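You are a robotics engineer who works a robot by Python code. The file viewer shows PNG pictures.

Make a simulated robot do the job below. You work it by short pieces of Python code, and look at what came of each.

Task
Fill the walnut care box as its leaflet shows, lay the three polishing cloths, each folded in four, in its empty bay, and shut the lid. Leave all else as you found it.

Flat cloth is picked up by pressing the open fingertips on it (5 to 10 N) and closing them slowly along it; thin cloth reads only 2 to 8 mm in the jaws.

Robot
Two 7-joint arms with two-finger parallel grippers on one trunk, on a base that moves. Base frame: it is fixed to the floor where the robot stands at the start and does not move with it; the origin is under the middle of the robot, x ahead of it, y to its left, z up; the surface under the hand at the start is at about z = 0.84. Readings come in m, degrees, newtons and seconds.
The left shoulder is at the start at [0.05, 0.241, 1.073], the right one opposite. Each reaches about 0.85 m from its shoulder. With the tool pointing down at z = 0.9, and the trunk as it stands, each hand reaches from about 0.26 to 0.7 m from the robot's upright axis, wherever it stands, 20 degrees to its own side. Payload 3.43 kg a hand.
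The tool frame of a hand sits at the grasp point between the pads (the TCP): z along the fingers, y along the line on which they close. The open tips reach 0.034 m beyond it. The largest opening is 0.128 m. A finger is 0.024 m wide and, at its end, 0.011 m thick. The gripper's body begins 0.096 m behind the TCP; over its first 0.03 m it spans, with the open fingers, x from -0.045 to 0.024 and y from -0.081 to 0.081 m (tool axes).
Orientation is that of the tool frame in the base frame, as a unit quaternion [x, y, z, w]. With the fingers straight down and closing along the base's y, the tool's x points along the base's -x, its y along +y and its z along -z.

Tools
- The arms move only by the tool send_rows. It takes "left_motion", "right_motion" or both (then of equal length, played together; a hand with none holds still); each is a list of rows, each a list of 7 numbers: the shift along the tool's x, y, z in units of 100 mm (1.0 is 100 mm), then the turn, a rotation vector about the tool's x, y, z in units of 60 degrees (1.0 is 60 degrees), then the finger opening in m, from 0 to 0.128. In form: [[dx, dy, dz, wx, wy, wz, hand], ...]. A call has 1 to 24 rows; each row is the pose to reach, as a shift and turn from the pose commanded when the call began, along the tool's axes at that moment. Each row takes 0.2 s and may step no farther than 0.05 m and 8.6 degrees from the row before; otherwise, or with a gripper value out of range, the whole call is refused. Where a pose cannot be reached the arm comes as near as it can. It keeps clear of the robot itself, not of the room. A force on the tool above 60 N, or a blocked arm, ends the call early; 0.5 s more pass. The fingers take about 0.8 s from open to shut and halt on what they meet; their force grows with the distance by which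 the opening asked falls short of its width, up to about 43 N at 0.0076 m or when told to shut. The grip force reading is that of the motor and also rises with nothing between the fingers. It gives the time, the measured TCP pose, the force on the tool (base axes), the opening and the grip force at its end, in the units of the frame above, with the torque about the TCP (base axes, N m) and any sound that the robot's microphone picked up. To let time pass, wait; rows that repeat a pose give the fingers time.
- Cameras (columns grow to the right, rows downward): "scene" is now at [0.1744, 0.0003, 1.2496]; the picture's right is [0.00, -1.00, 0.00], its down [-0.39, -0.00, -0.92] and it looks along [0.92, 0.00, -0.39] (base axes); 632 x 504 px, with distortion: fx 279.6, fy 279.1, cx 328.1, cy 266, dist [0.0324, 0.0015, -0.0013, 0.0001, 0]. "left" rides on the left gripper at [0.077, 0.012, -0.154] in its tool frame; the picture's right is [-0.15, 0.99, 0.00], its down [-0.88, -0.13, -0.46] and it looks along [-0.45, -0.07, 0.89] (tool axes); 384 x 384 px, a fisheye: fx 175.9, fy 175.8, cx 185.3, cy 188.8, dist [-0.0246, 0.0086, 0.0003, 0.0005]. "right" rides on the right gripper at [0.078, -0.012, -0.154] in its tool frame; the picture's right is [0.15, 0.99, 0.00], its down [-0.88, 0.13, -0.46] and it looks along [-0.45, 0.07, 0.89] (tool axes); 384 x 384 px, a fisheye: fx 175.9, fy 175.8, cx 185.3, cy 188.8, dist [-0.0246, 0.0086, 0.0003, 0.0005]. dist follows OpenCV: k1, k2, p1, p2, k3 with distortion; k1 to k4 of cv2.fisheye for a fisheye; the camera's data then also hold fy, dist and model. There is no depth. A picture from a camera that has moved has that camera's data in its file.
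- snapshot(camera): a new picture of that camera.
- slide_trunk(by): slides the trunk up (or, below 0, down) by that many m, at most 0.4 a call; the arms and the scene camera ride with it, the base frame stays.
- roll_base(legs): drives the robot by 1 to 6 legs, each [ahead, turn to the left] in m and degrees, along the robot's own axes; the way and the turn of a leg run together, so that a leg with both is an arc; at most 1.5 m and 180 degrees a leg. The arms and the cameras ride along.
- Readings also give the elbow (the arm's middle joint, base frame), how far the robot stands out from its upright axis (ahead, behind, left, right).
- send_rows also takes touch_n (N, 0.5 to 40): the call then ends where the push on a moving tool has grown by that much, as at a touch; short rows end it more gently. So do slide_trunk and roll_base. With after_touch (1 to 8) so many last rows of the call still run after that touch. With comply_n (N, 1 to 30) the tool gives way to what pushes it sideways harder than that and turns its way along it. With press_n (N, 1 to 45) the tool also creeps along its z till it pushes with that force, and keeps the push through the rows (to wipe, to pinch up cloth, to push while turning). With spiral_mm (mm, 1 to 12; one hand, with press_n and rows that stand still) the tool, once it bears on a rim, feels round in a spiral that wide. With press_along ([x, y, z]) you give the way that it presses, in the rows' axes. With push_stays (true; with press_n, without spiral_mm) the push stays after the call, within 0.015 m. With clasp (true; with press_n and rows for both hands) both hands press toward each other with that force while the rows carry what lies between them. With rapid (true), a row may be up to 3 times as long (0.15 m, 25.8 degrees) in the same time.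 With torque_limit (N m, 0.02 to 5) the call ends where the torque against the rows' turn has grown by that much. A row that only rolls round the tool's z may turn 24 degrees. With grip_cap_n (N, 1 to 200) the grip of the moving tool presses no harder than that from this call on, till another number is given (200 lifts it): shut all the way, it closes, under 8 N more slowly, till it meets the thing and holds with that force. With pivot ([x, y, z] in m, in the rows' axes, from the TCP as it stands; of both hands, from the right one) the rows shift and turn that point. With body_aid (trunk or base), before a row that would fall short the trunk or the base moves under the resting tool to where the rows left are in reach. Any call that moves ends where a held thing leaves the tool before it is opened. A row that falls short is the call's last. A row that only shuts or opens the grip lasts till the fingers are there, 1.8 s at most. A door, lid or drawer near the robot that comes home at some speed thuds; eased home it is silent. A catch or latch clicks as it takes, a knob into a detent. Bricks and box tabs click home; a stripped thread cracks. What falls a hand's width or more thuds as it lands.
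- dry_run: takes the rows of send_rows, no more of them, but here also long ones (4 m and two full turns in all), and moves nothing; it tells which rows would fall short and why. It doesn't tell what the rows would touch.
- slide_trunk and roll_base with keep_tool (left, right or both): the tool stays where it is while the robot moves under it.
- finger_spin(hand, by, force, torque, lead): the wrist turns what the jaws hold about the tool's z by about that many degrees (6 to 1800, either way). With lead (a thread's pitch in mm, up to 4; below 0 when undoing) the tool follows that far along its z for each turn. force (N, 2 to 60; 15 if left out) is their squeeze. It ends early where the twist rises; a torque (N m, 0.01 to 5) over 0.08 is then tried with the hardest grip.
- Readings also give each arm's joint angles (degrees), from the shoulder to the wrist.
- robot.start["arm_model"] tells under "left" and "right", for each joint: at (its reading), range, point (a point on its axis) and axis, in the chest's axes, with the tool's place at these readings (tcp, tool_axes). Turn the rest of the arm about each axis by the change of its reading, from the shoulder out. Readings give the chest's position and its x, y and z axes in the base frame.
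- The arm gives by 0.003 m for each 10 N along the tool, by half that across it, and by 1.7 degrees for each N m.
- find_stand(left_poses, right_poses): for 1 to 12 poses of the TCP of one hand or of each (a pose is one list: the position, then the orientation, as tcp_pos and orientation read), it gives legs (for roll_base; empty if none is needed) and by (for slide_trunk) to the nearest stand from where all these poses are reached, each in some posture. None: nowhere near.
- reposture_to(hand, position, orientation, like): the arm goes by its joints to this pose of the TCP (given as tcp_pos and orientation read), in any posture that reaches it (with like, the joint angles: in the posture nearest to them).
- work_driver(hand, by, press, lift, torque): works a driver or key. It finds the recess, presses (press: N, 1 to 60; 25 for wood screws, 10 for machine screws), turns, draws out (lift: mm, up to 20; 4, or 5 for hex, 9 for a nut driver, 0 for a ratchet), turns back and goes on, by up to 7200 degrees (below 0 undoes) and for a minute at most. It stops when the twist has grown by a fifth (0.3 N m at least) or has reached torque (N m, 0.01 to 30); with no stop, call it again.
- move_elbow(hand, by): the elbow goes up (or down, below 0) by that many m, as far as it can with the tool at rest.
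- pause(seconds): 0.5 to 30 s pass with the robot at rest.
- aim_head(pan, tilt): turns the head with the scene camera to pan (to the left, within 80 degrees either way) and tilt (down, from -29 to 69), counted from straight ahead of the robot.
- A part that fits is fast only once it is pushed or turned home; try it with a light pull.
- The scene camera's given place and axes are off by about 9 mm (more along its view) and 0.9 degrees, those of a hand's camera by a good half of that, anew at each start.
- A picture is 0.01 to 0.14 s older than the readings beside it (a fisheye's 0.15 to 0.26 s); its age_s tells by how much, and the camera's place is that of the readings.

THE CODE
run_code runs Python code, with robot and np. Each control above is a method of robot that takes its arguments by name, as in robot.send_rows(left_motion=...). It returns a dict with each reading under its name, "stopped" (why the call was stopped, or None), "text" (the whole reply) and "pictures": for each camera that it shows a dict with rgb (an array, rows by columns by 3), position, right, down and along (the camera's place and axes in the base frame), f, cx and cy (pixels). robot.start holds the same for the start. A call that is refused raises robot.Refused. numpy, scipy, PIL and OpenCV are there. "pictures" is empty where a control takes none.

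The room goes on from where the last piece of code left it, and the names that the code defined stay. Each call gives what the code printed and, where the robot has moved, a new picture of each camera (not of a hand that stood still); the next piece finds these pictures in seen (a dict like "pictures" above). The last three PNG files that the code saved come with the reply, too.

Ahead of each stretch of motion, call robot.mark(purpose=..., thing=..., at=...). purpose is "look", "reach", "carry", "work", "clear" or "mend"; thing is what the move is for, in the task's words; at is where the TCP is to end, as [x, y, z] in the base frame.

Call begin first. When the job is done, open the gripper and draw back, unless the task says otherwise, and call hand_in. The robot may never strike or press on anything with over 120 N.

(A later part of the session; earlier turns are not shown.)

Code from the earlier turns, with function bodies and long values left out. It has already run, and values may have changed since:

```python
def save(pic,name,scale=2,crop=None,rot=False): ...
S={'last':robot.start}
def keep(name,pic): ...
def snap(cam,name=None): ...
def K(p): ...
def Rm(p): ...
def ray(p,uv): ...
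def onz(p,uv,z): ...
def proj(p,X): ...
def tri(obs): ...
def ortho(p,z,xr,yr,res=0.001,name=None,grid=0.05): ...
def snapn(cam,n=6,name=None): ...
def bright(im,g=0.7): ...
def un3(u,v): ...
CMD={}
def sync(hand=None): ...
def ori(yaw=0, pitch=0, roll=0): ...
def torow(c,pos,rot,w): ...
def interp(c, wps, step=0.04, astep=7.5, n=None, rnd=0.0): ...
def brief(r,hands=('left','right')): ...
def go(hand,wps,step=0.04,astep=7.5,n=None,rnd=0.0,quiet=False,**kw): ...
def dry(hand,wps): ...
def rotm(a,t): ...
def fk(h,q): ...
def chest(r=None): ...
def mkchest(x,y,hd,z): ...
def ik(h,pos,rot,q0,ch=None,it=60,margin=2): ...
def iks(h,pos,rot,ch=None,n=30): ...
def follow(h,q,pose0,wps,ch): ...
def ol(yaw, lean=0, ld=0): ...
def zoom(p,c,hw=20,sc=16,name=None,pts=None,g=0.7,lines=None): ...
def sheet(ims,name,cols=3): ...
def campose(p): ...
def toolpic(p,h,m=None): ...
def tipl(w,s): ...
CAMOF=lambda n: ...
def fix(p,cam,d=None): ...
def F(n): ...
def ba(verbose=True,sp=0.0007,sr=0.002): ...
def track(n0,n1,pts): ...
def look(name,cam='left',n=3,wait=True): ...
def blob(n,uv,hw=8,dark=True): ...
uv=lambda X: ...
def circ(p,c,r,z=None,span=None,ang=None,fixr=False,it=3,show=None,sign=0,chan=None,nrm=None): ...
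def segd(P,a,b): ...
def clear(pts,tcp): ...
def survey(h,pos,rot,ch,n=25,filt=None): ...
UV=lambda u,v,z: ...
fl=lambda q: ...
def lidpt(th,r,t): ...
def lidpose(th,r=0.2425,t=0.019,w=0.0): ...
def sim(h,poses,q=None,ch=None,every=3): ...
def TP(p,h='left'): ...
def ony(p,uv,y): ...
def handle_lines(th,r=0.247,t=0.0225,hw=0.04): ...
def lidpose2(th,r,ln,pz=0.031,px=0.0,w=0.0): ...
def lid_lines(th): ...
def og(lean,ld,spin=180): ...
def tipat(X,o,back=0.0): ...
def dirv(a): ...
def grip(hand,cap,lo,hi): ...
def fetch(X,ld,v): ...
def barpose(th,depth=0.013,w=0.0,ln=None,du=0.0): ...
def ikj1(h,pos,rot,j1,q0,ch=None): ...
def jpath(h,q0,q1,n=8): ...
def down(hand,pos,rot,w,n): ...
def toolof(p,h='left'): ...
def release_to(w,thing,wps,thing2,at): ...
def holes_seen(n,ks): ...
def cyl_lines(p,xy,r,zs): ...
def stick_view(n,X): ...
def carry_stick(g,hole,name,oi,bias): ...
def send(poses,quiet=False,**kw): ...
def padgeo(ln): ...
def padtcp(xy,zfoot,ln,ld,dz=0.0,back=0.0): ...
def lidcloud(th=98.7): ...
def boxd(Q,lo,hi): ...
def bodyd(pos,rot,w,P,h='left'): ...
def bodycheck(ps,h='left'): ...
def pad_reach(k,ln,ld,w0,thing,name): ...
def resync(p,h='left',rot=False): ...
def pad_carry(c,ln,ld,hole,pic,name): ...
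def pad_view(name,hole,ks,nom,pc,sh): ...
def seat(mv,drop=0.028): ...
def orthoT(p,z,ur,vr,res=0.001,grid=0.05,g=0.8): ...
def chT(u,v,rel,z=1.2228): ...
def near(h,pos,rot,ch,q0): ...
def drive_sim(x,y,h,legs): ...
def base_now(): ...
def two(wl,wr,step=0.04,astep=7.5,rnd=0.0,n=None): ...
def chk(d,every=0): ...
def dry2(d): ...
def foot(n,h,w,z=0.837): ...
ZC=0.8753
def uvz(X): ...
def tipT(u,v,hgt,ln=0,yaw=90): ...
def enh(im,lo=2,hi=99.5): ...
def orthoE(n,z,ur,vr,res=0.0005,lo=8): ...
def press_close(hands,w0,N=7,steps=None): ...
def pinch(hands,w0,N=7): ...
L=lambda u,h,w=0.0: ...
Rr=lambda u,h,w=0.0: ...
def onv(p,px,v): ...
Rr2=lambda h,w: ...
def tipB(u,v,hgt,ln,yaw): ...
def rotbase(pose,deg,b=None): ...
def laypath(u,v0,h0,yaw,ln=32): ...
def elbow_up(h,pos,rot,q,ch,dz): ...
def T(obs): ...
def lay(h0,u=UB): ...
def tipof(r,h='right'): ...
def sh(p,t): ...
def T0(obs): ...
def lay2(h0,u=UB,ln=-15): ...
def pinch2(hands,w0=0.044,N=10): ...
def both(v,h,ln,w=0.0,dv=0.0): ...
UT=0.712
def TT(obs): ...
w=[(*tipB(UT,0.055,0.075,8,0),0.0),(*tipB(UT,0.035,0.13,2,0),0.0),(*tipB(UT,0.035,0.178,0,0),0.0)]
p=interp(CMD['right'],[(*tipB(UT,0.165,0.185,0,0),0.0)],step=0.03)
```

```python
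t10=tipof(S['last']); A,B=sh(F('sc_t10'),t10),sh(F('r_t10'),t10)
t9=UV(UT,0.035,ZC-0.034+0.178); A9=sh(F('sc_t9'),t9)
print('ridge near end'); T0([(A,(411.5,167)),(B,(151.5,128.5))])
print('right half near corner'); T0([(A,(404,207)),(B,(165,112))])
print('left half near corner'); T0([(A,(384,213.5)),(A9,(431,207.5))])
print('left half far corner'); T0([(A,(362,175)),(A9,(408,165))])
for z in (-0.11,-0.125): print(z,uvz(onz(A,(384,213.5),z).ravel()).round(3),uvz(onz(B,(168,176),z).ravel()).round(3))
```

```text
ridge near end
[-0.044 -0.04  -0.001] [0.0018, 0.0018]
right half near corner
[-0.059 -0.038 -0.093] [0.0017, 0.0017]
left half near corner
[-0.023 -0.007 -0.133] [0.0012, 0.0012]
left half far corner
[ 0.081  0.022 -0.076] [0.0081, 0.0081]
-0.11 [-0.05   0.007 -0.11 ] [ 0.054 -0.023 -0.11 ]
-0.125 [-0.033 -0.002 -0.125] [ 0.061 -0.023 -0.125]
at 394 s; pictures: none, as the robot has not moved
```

```python
pa=interp(CMD['right'],[(*tipB(0.662,0.172,0.145,0,0),0.0),(*tipB(0.662,0.172,0.128,0,0),0.0)],step=0.016,rnd=0.5)
pb=[(*tipB(u,0.172,h,0,0),0.0) for u,h in [(0.668,0.126),(0.678,0.123),(0.688,0.12),(0.698,0.116),(0.708,0.112),(0.716,0.108)]]
sim('right',pa+pb,every=0); bodycheck(pa+pb,'right')
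robot.mark(purpose='mend',thing='teal polishing cloth',at=list(map(float,pb[-1][0])))
r=send({'right':pa+pb})
pr=look('r_t11','right'); ps=snapn('scene',4,'sc_t11')
zoom(F('sc_t11'),(380,205),(42,45),11,'a.png',g=0.6)
zoom(F('r_t11'),(190,155),(50,50),9,'b.png',g=0.7)
```

```text
min clearance [0.158 0.14  0.162] max err 0.0001 end q [ 102.   71. -109.   72.   96.  -84.   30.]
body: lid 0.088 leaflet 0.073
t 397.4 stopped None
right [0.7351, 0.0492, 0.9845] [0.083, 0.997, -0.001, -0.001] F [-2.2, 0.3, -0.7] T [-0.1, -0.31, 0.07] w 0.0027 g 43.1 q [102.1, 71.2, -109.3, 71.9, 96.1, -84.0, 29.4] elb [0.448, -0.034, 1.251]
  > right joints allow a turn about the tool's z of: [140.0, -200.0]
at 398 s; pictures: scene, right, a.png, b.png
```

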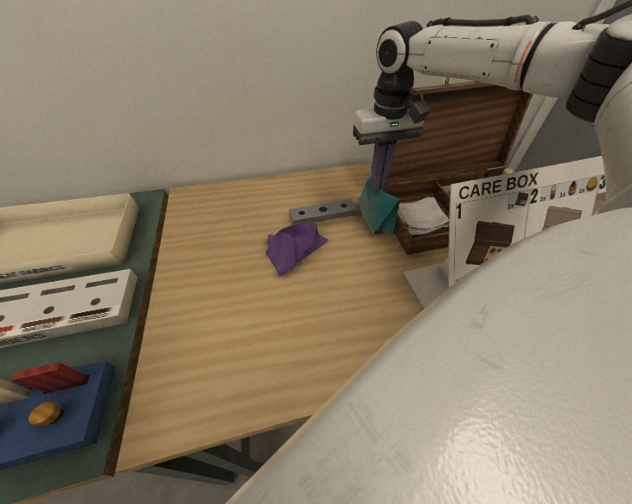

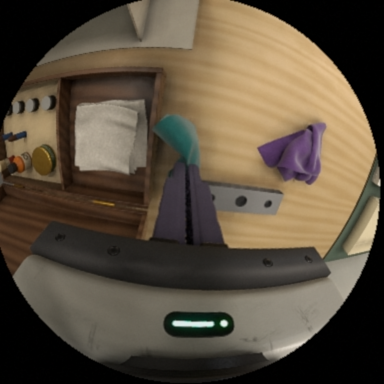

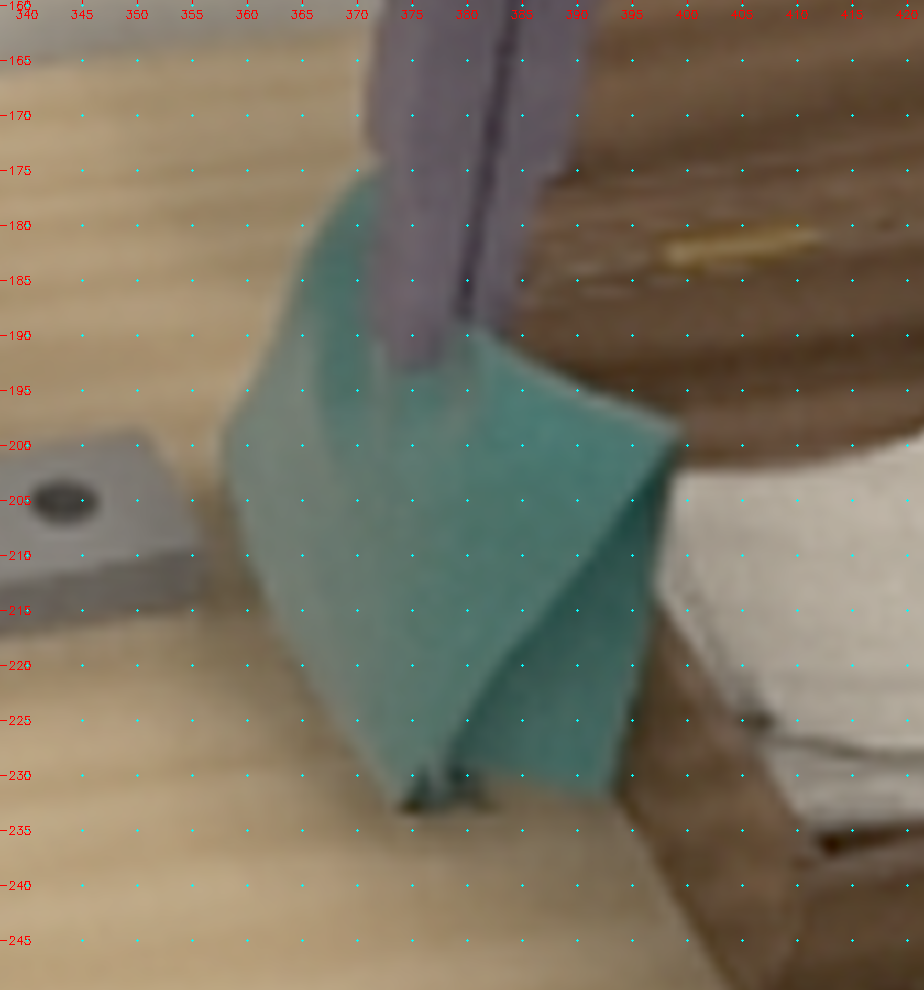

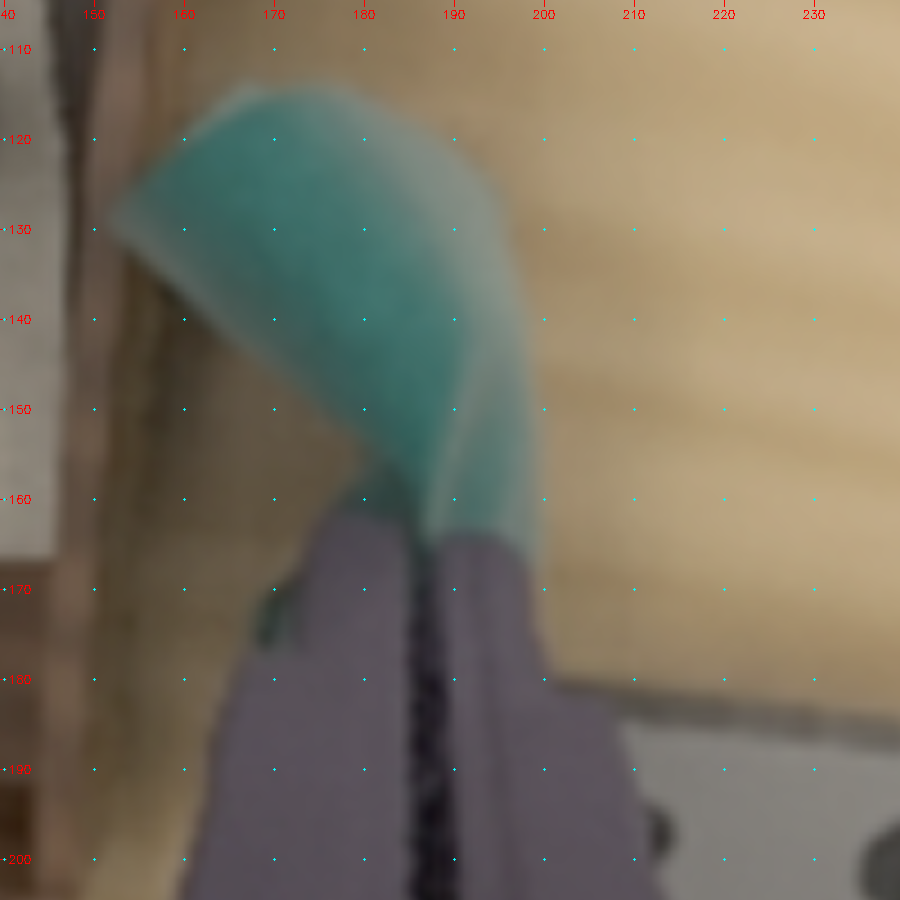

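```python
U0=0.455
wr=[(*tipB(0.70,0.20,0.165,0,0),0.0),(*tipB(0.52,0.43,0.165,-3,0),0.0),(*tipB(U0,0.455,0.145,-8,0),0.0),(*tipB(U0,0.435,0.12,-12,0),0.0),(*tipB(U0,0.39,0.094,-15,0),0.0)]
wl=[(*tipB(0.36,0.72,0.14,20,20),0.01),(*tipB(0.43,0.53,0.06,35,0),0.0)]
d=two(wl,wr,step=0.03,astep=6,rnd=0.6); print(len(d['left']))
chk(d); dry2(d)
dd={'left':d['left']+[(*tipB(0.43,0.435,0.005,35,0),0.0),(*tipB(0.41,0.51,0.005,35,0),0.0),(*tipB(0.39,0.615,0.005,35,0),0.0)],'right':d['right']+[d['right'][-1],(*tipB(U0,0.425,0.065,-10,0),0.0),(*tipB(U0,0.505,0.005,0,0),0.0)]}
dry2(dd); chk(dd)
```

```text
18
left min clearance [0.72  0.533 0.394] max err 0.0 end q [  70.   16.  -83.   83.  -80.   69. -149.]
body: lid 0.541 leaflet 0.361
right min clearance [0.159 0.131 0.183] max err 0.0 end q [ 100.   76. -110.  135.   85.  -66.   90.]
body: lid 0.102 leaflet 0.116
every row is in reach
every row is in reach
left min clearance [0.679 0.435 0.304] max err 0.0 end q [  65.   28.  -84.   86.  -78.   68. -161.]
body: lid 0.478 leaflet 0.270
right min clearance [0.144 0.126 0.183] max err 0.0 end q [  90.   34. -112.  109.   83.  -69.  106.]
body: lid 0.102 leaflet 0.116
at 398 s; pictures: scene
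```

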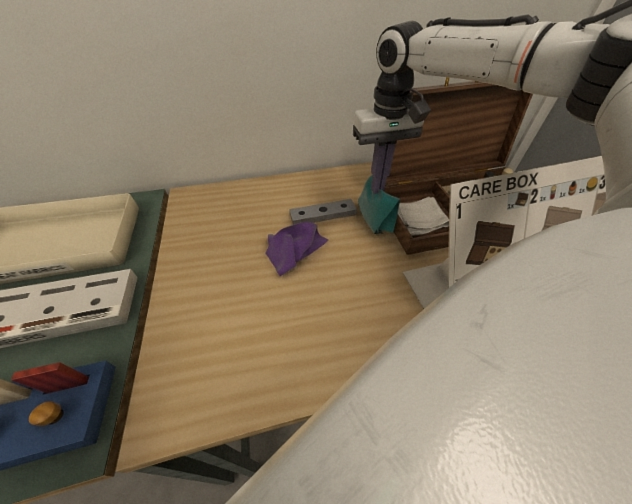

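```python
wr=[(*tipB(0.70,0.19,0.18,0,0),0.0),(*tipB(0.54,0.41,0.18,-3,0),0.0),(*tipB(U0,0.46,0.148,-8,0),0.0),(*tipB(U0,0.435,0.12,-12,0),0.0),(*tipB(U0,0.39,0.094,-15,0),0.0)]
wl=[(*tipB(0.36,0.76,0.14,20,20),0.01),(*tipB(0.43,0.55,0.06,35,0),0.0)]
d=two(wl,wr,step=0.028,astep=6,rnd=0.6); print(len(d['left']))
robot.mark(purpose='mend',thing='teal polishing cloth',at=list(map(float,d['right'][-1][0])))
r=send(d)
pl=look('l_t12','left'); pr=snapn('right',3,'r_t12'); ps=snapn('scene',4,'sc_t12')
c=proj(F('sc_t12'),UV(U0,0.41,0.88)[None])[0]; zoom(F('sc_t12'),c,(55,55),8,'a.png',g=0.6)
c=proj(F('l_t12'),UV(U0,0.41,0.88)[None])[0]; c2=proj(F('r_t12'),UV(U0,0.41,0.88)[None])[0]
sheet([zoom(F('l_t12'),c,(55,55),6,g=0.7),zoom(F('r_t12'),c2,(55,55),6,g=0.7)],'b.png',2)
```

```text
20
t 403.2 stopped None
left [0.5196, 0.4888, 0.9305] [0.079, 0.951, -0.297, -0.025] F [0.8, 0.5, -2.4] T [-0.21, -0.08, 0.0] w 0.0 g 33.8 q [69.9, 17.5, -81.4, 83.2, -79.6, 71.2, -150.5] elb [0.313, 0.816, 1.131]
right [0.5131, 0.2992, 0.9698] [0.083, 0.988, 0.129, 0.008] F [-0.5, -0.2, -0.8] T [0.08, 0.07, -0.1] w 0.0027 g 43.2 q [98.2, 75.9, -107.0, 135.1, 85.6, -67.3, 89.0] elb [0.431, -0.049, 1.24]
  > left joints allow a turn about the tool's z of: [20.0, -360.0]
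  > right joints allow a turn about the tool's z of: [80.0, -260.0]
at 404 s; pictures: scene, right, left, a.png, b.png
```

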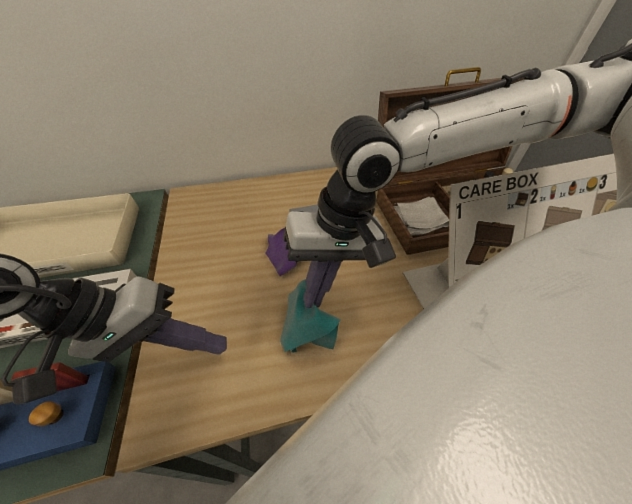

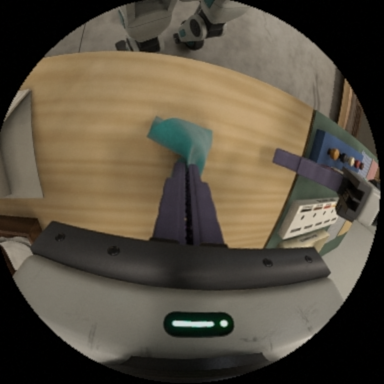

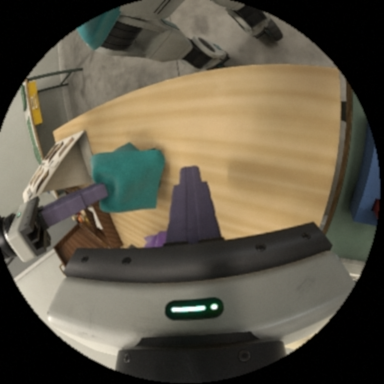

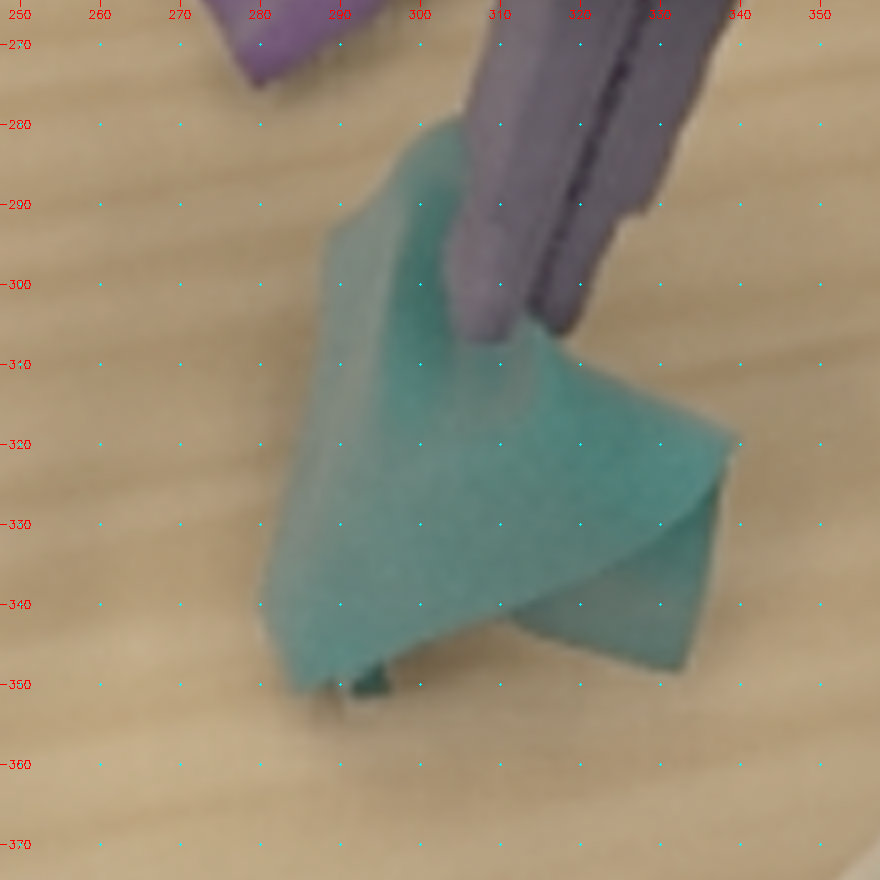

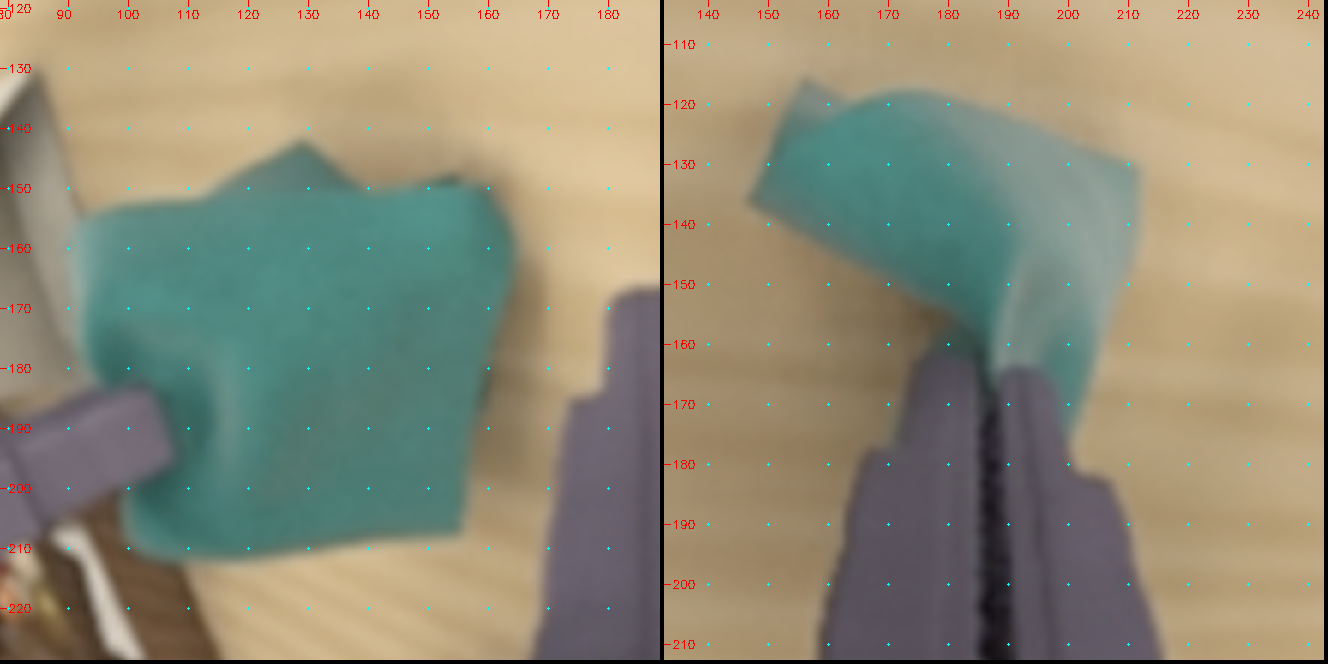

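```python
Sx,Lx,Rx=F('sc_t12'),F('l_t12'),F('r_t12')
print('outer corner');TT([(Sx,(284,350.5)),(Lx,(158,149.5)),(Rx,(212,130.5))])
print('bulge');TT([(Sx,(280,340)),(Lx,(164,160)),(Rx,(212,140))])
print('far corner');TT([(Sx,(288,294)),(Lx,(155,207.5))])
print('right half corner');TT([(Sx,(333,348.5)),(Lx,(129,142.5)),(Rx,(156,116))])
print('ridge end');TT([(Sx,(340,319)),(Rx,(146.5,136))])
for px in [(291.5,351.5),(296,351),(288,353)]: print(uvz(onz(Sx,px,0.837).ravel()).round(3))
zoom(Sx,(290,343),(16,14),28,'a.png',g=0.6)
```

```text
outer corner
[0.416 0.454 0.851] [0.0006, 0.0012, 0.0017]
bulge
[0.436 0.459 0.848] [0.0041, 0.0016, 0.0049]
far corner
[0.53  0.428 0.866] [0.0005, 0.0005]
right half corner
[0.404 0.364 0.84 ] [0.0013, 0.0023, 0.0014]
ridge end
[0.422 0.347 0.912] [0.0006, 0.0006]
[0.417 0.442 0.837]
[0.416 0.433 0.837]
[0.416 0.449 0.837]
at 404 s; pictures: a.png
```

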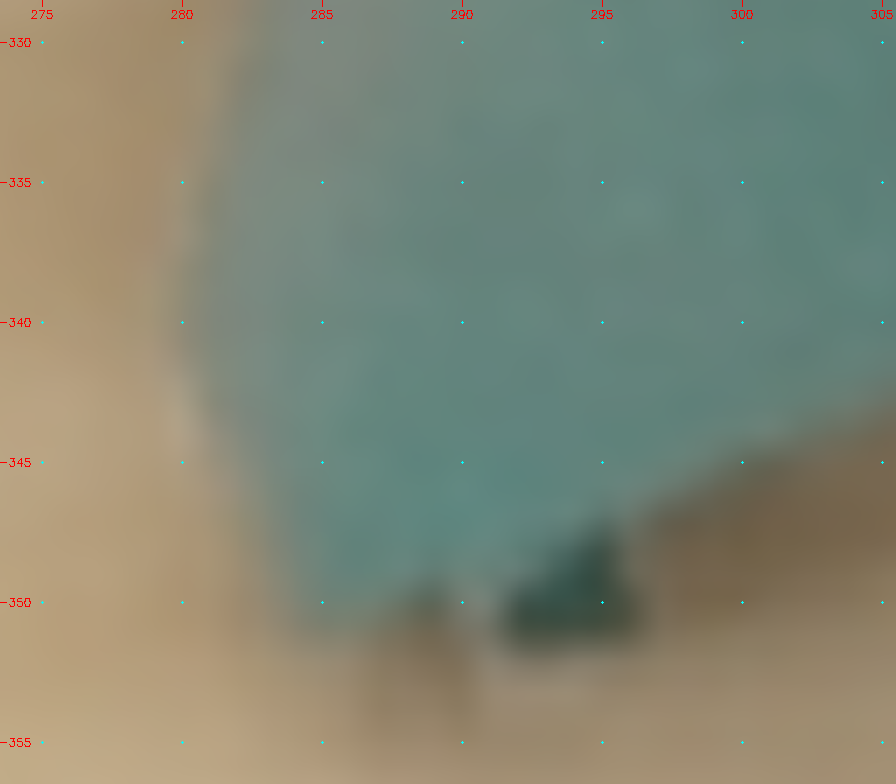

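```python
pl_=interp(CMD['left'],[(*tipB(0.45,0.46,0.06,35,0),0.0),(*tipB(0.45,0.438,0.04,35,0),0.0),(*tipB(0.45,0.438,0.014,35,0),0.0)],step=0.022,rnd=0.4)
dry2({'left':pl_})
robot.mark(purpose='mend',thing='teal polishing cloth',at=list(map(float,pl_[-1][0])))
r=send({'left':pl_},quiet=True)
r=send({'left':[pl_[-1]]*4},press_n=5,press_along=[float(a) for a in CMD['left'][1].inv().apply([0,0,-1])])
pl=look('l_t13','left'); pr=snapn('right',3,'r_t13'); ps=snapn('scene',4,'sc_t13')
c=proj(F('sc_t13'),UV(U0,0.41,0.88)[None])[0]; zoom(F('sc_t13'),c,(55,55),8,'a.png',g=0.6)
c=proj(F('l_t13'),UV(U0,0.41,0.88)[None])[0]; c2=proj(F('r_t13'),UV(U0,0.41,0.88)[None])[0]
sheet([zoom(F('l_t13'),c,(55,55),6,g=0.7),zoom(F('r_t13'),c2,(55,55),6,g=0.7)],'b.png',2)
print(uvz(tipof(S['last'],'left')),S['last']['left_ft_force'])
```

```text
every row is in reach
t 406.9 stopped None
left [0.5209, 0.375, 0.8743] [0.079, 0.951, -0.297, -0.025] F [0.5, 2.6, -1.2] T [-0.47, -0.2, -0.07] w 0.0 g 33.3 q [65.8, 0.4, -87.7, 71.6, -85.2, 62.7, -146.3] elb [0.344, 0.729, 1.106]
  > left joints allow a turn about the tool's z of: [20.0, -360.0]
[0.4503 0.438  0.8464] [0.5, 2.6, -1.2]
at 407 s; pictures: scene, left, a.png, b.png
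```

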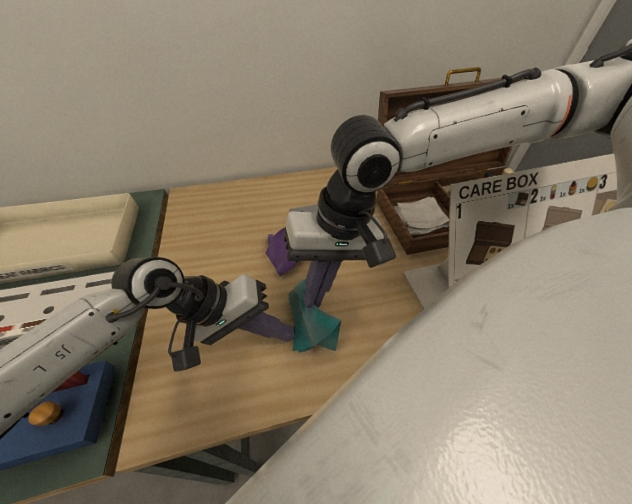

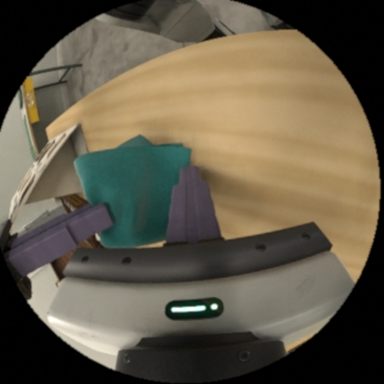

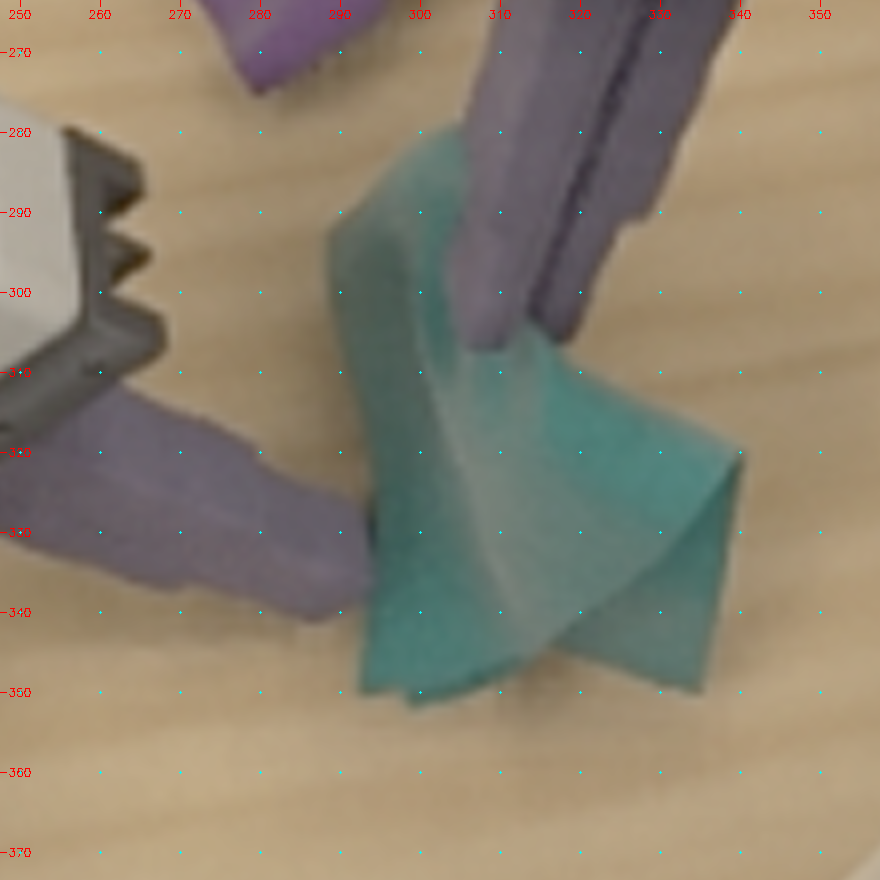

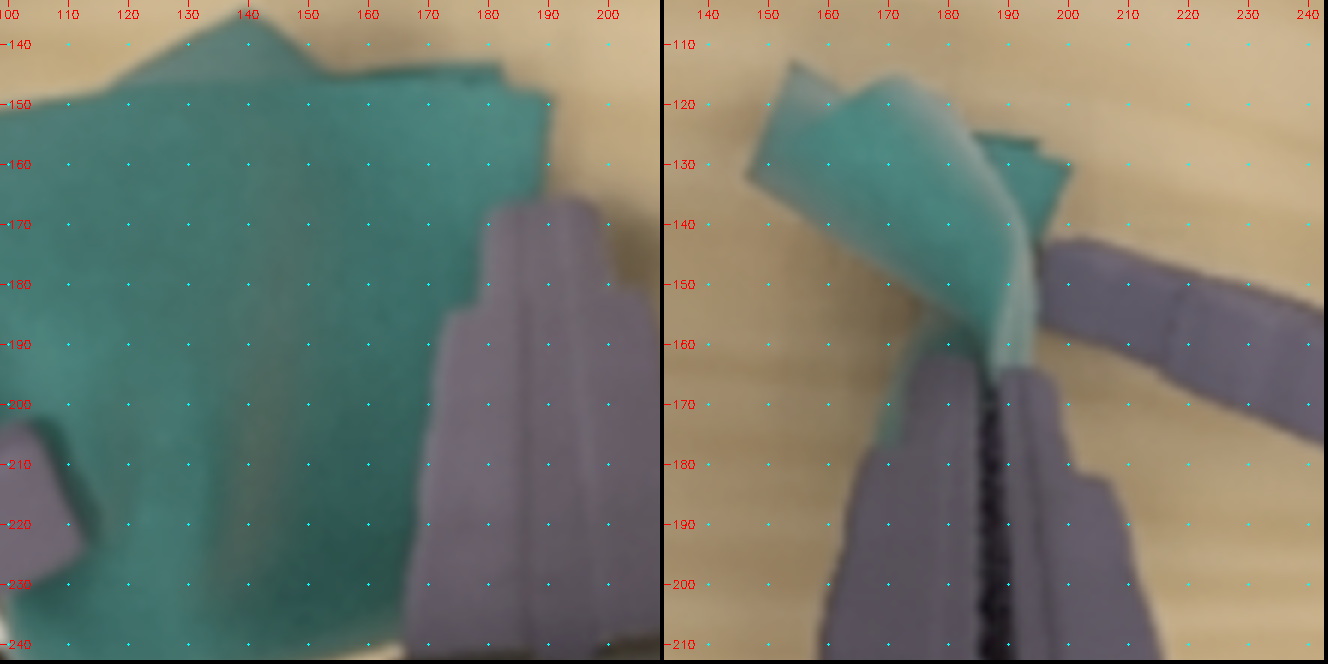

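```python
Sx,Lx,Rx=F('sc_t13'),F('l_t13'),F('r_t13')
print('top corner');TT([(Sx,(292.5,350)),(Lx,(190.5,148.5)),(Rx,(201,130.5))])
print('2nd corner');TT([(Sx,(298.5,352)),(Lx,(182,143.5)),(Rx,(195,126))])
print('right half corner');TT([(Sx,(335.5,350)),(Lx,(140,135)),(Rx,(154.5,113))])
print('far corner');TT([(Sx,(288.5,293)),(Lx,(166,241))])
# near edge of left half, points along it
for ps_,pr_ in [((305,350.5),(186,125.5)),((313,346),(179,120)),((320,340),(171,115.5))]: TT([(Sx,ps_),(Rx,pr_)])
```

```text
top corner
[0.419 0.439 0.84 ] [0.0007, 0.0014, 0.0008]
2nd corner
[0.413 0.428 0.839] [0.0013, 0.002, 0.0011]
right half corner
[0.399 0.36  0.841] [0.0012, 0.0026, 0.0015]
far corner
[0.512 0.428 0.897] [0.0021, 0.0021]
[0.415 0.416 0.831] [0.001, 0.001]
[0.406 0.398 0.857] [0.0037, 0.0037]
[0.401 0.383 0.884] [0.0066, 0.0066]
at 407 s; pictures: none, as the robot has not moved
```

```python
CMD['left'][0]=np.array(S['last']['left_tcp_pos'])
pl_=[(*tipB(0.44,0.448,0.018,34,0),0.0),(*tipB(0.424,0.435,0.03,32,0),0.0),(*tipB(0.421,0.418,0.028,30,0),0.0),(*tipB(0.421,0.416,0.016,30,0),0.0),(*tipB(0.421,0.416,0.009,30,0),0.0)]
dry2({'left':pl_})
robot.mark(purpose='mend',thing='teal polishing cloth',at=list(map(float,pl_[-1][0])))
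r=send({'left':pl_},quiet=True)
r=send({'left':[pl_[-1]]*6},press_n=5,press_along=[float(a) for a in CMD['left'][1].inv().apply([0,0,-1])])
pl=look('l_t14','left'); pr=snapn('right',3,'r_t14'); ps=snapn('scene',4,'sc_t14')
c=proj(F('sc_t14'),UV(U0,0.41,0.88)[None])[0]; zoom(F('sc_t14'),c,(55,55),8,'a.png',g=0.6)
c=proj(F('l_t14'),UV(U0,0.41,0.88)[None])[0]; c2=proj(F('r_t14'),UV(U0,0.41,0.88)[None])[0]
sheet([zoom(F('l_t14'),c,(55,55),6,g=0.7),zoom(F('r_t14'),c2,(55,55),6,g=0.7)],'b.png',2)
print(uvz(tipof(S['last'],'left')),S['last']['left_ft_force'])
```

```text
every row is in reach
t 410.2 stopped None
left [0.4878, 0.3559, 0.8771] [0.082, 0.961, -0.264, -0.021] F [0.4, 1.1, 3.9] T [-0.57, -0.05, 0.02] w 0.0 g 33.2 q [67.6, -0.2, -91.5, 80.1, -90.8, 61.6, -134.8] elb [0.348, 0.727, 1.114]
  > left joints allow a turn about the tool's z of: [30.0, -310.0]
[0.421  0.4156 0.8479] [0.3, 1.4, 4.3]
at 411 s; pictures: scene, left, a.png, b.png
```

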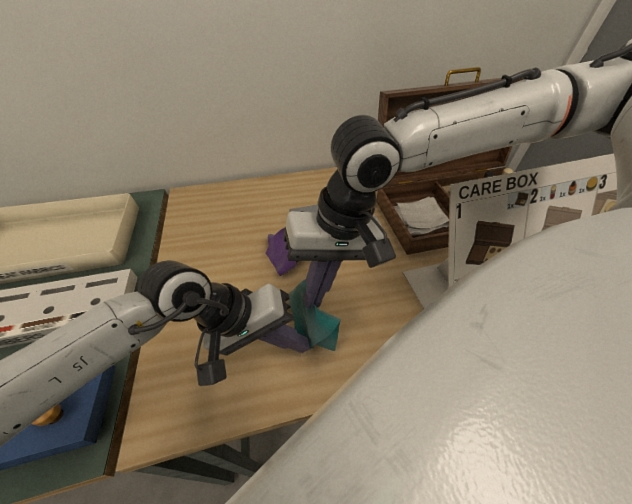

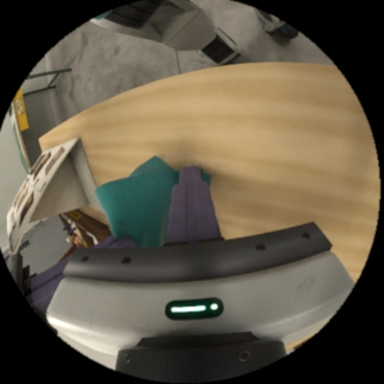

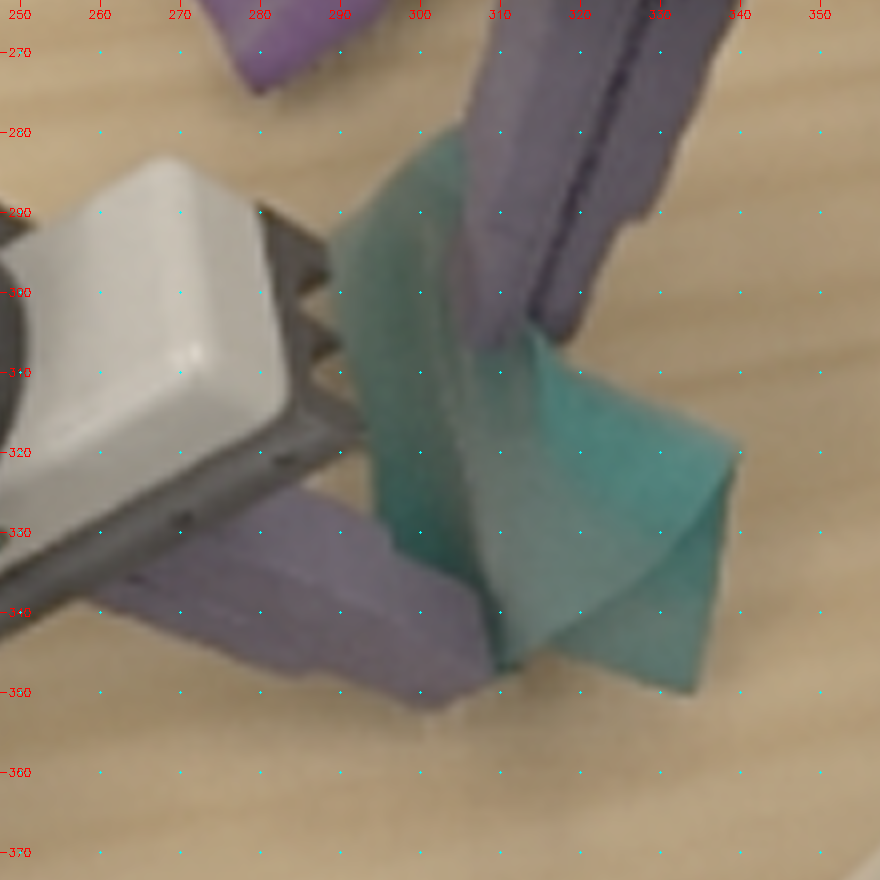

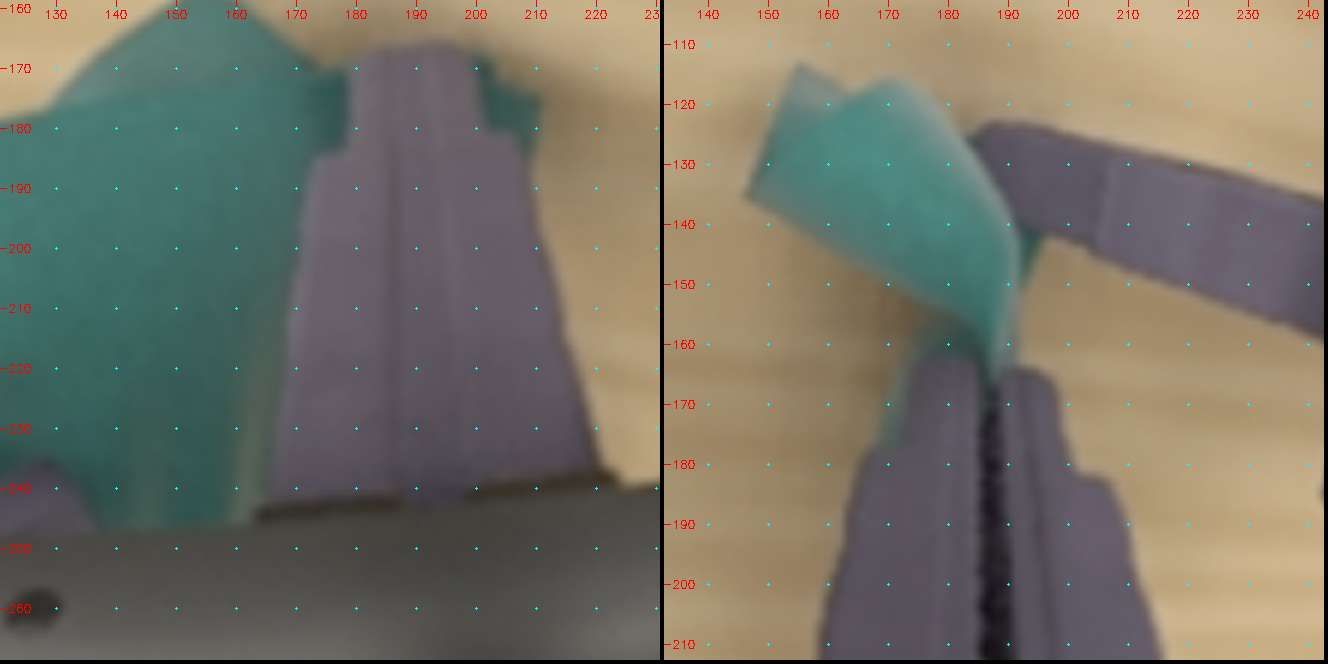

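```python
CMD['left'][0]=np.array(S['last']['left_tcp_pos'])
Lp=lambda u,v:(*tipB(u,v-0.009,0.0062,30,0),0.0)
Rp=lambda v,h,ln:(*tipB(U0,v,h,ln,0),0.0)
K=[(Lp(0.418,0.442),Rp(0.392,0.092,-15)),(Lp(0.412,0.466),Rp(0.402,0.082,-13)),(Lp(0.405,0.49),Rp(0.415,0.07,-11)),(Lp(0.40,0.514),Rp(0.432,0.055,-9)),(Lp(0.395,0.538),Rp(0.45,0.04,-6)),(Lp(0.393,0.558),Rp(0.468,0.028,-4)),(Lp(0.391,0.578),Rp(0.485,0.018,-2)),(Lp(0.39,0.59),Rp(0.497,0.01,0)),(Lp(0.389,0.598),Rp(0.505,0.005,0))]
d={'left':[k[0] for k in K],'right':[k[1] for k in K]}
dry2(d)
robot.mark(purpose='mend',thing='teal polishing cloth',at=list(map(float,d['right'][-1][0])))
r=send(d)
pl=look('l_t15','left'); pr=snapn('right',3,'r_t15'); ps=snapn('scene',4,'sc_t15')
ur=(0.33,0.58); vr=(0.34,0.67)
sheet([orthoT(F(n),0.839,ur,vr,0.0005,g=0.7) for n in ('r_t15','l_t15','sc_t15')],'a.png',2)
```

```text
every row is in reach
t 412.9 stopped None
left [0.4868, 0.5311, 0.8774] [0.083, 0.963, -0.257, -0.02] F [0.9, 1.2, 2.6] T [-0.49, -0.02, -0.06] w 0.0 g 33.0 q [68.3, 24.9, -88.0, 90.2, -83.8, 66.4, -151.1] elb [0.286, 0.847, 1.125]
right [0.5334, 0.4215, 0.8825] [0.082, 0.997, 0.0, -0.002] F [-2.6, 0.0, 1.7] T [-0.1, -0.53, 0.14] w 0.0027 g 43.3 q [90.0, 34.0, -111.4, 108.6, 83.1, -69.7, 105.5] elb [0.545, 0.14, 1.224]
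  > left joints allow a turn about the tool's z of: [20.0, -360.0]
  > right joints allow a turn about the tool's z of: [70.0, -270.0]
at 413 s; pictures: scene, right, left, a.png
```

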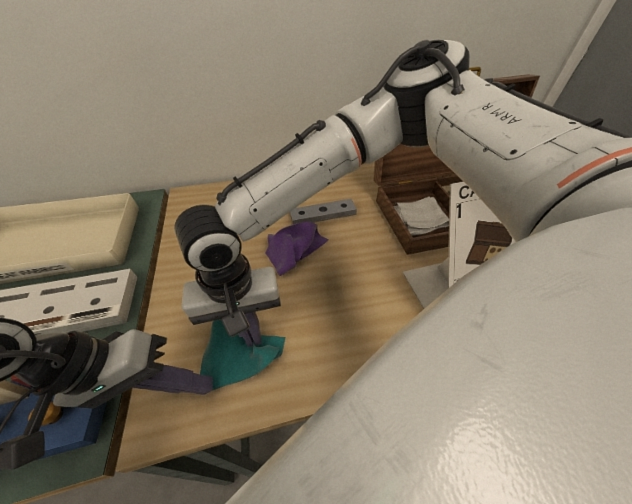

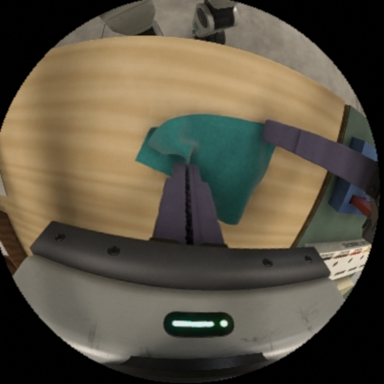

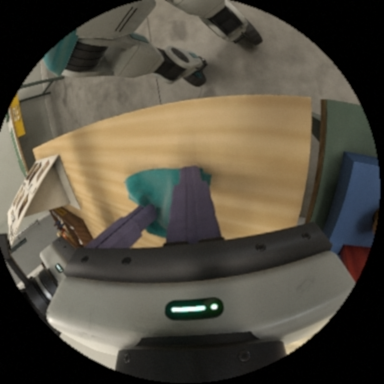

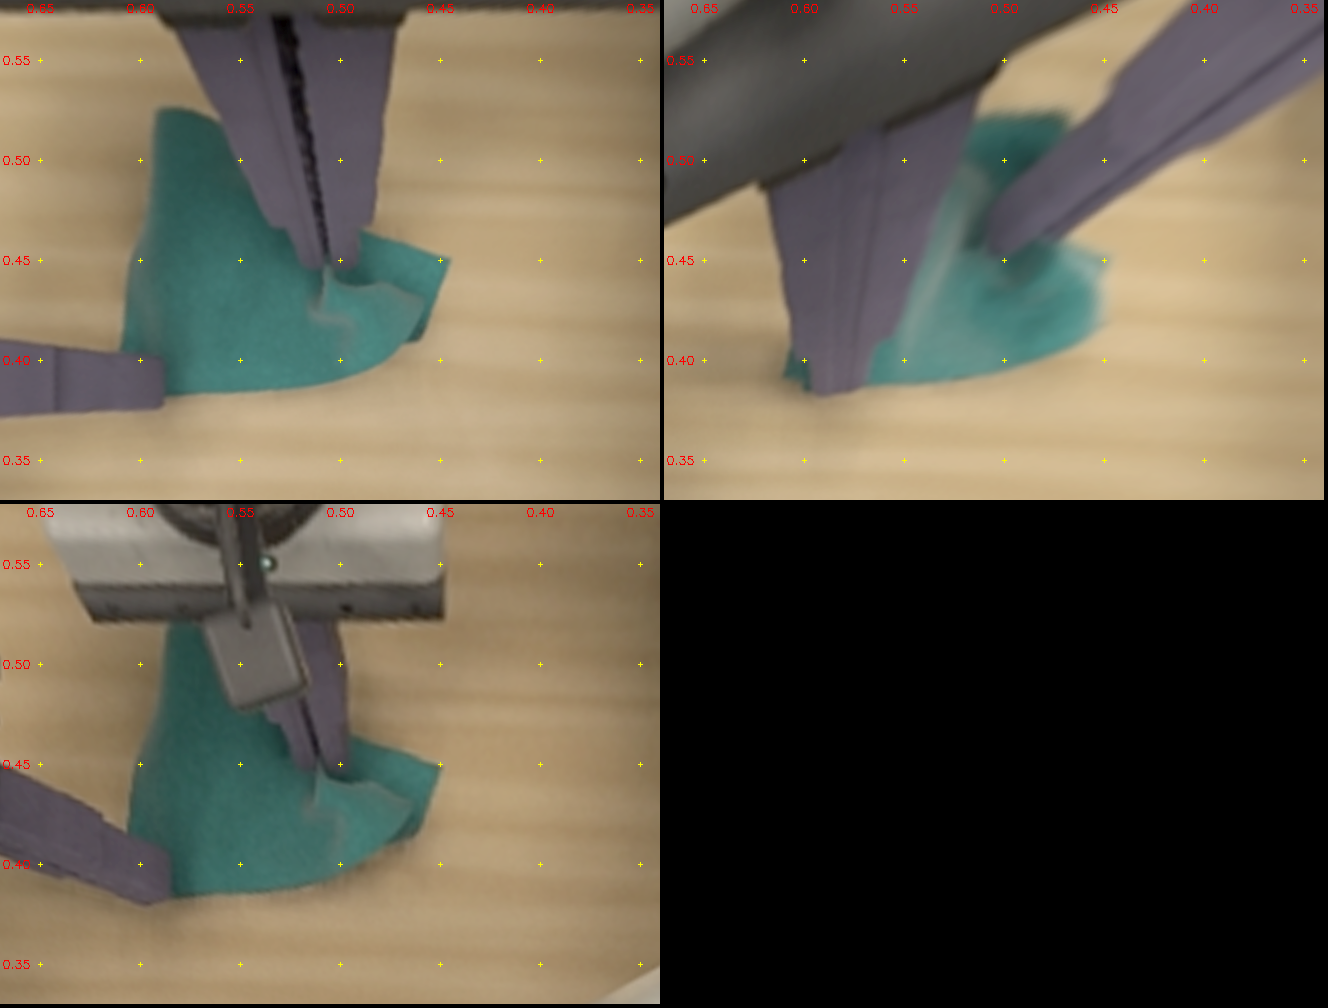

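```python
zoom(F('r_t15'),(170,150),(42,42),11,'a.png',g=0.6)
zoom(F('sc_t15'),(255,350),(40,35),12,'b.png',g=0.6)
zoom(F('l_t15'),(150,205),(35,42),11,'c.png',g=0.6)
```

```text
at 413 s; pictures: a.png, b.png, c.png
```

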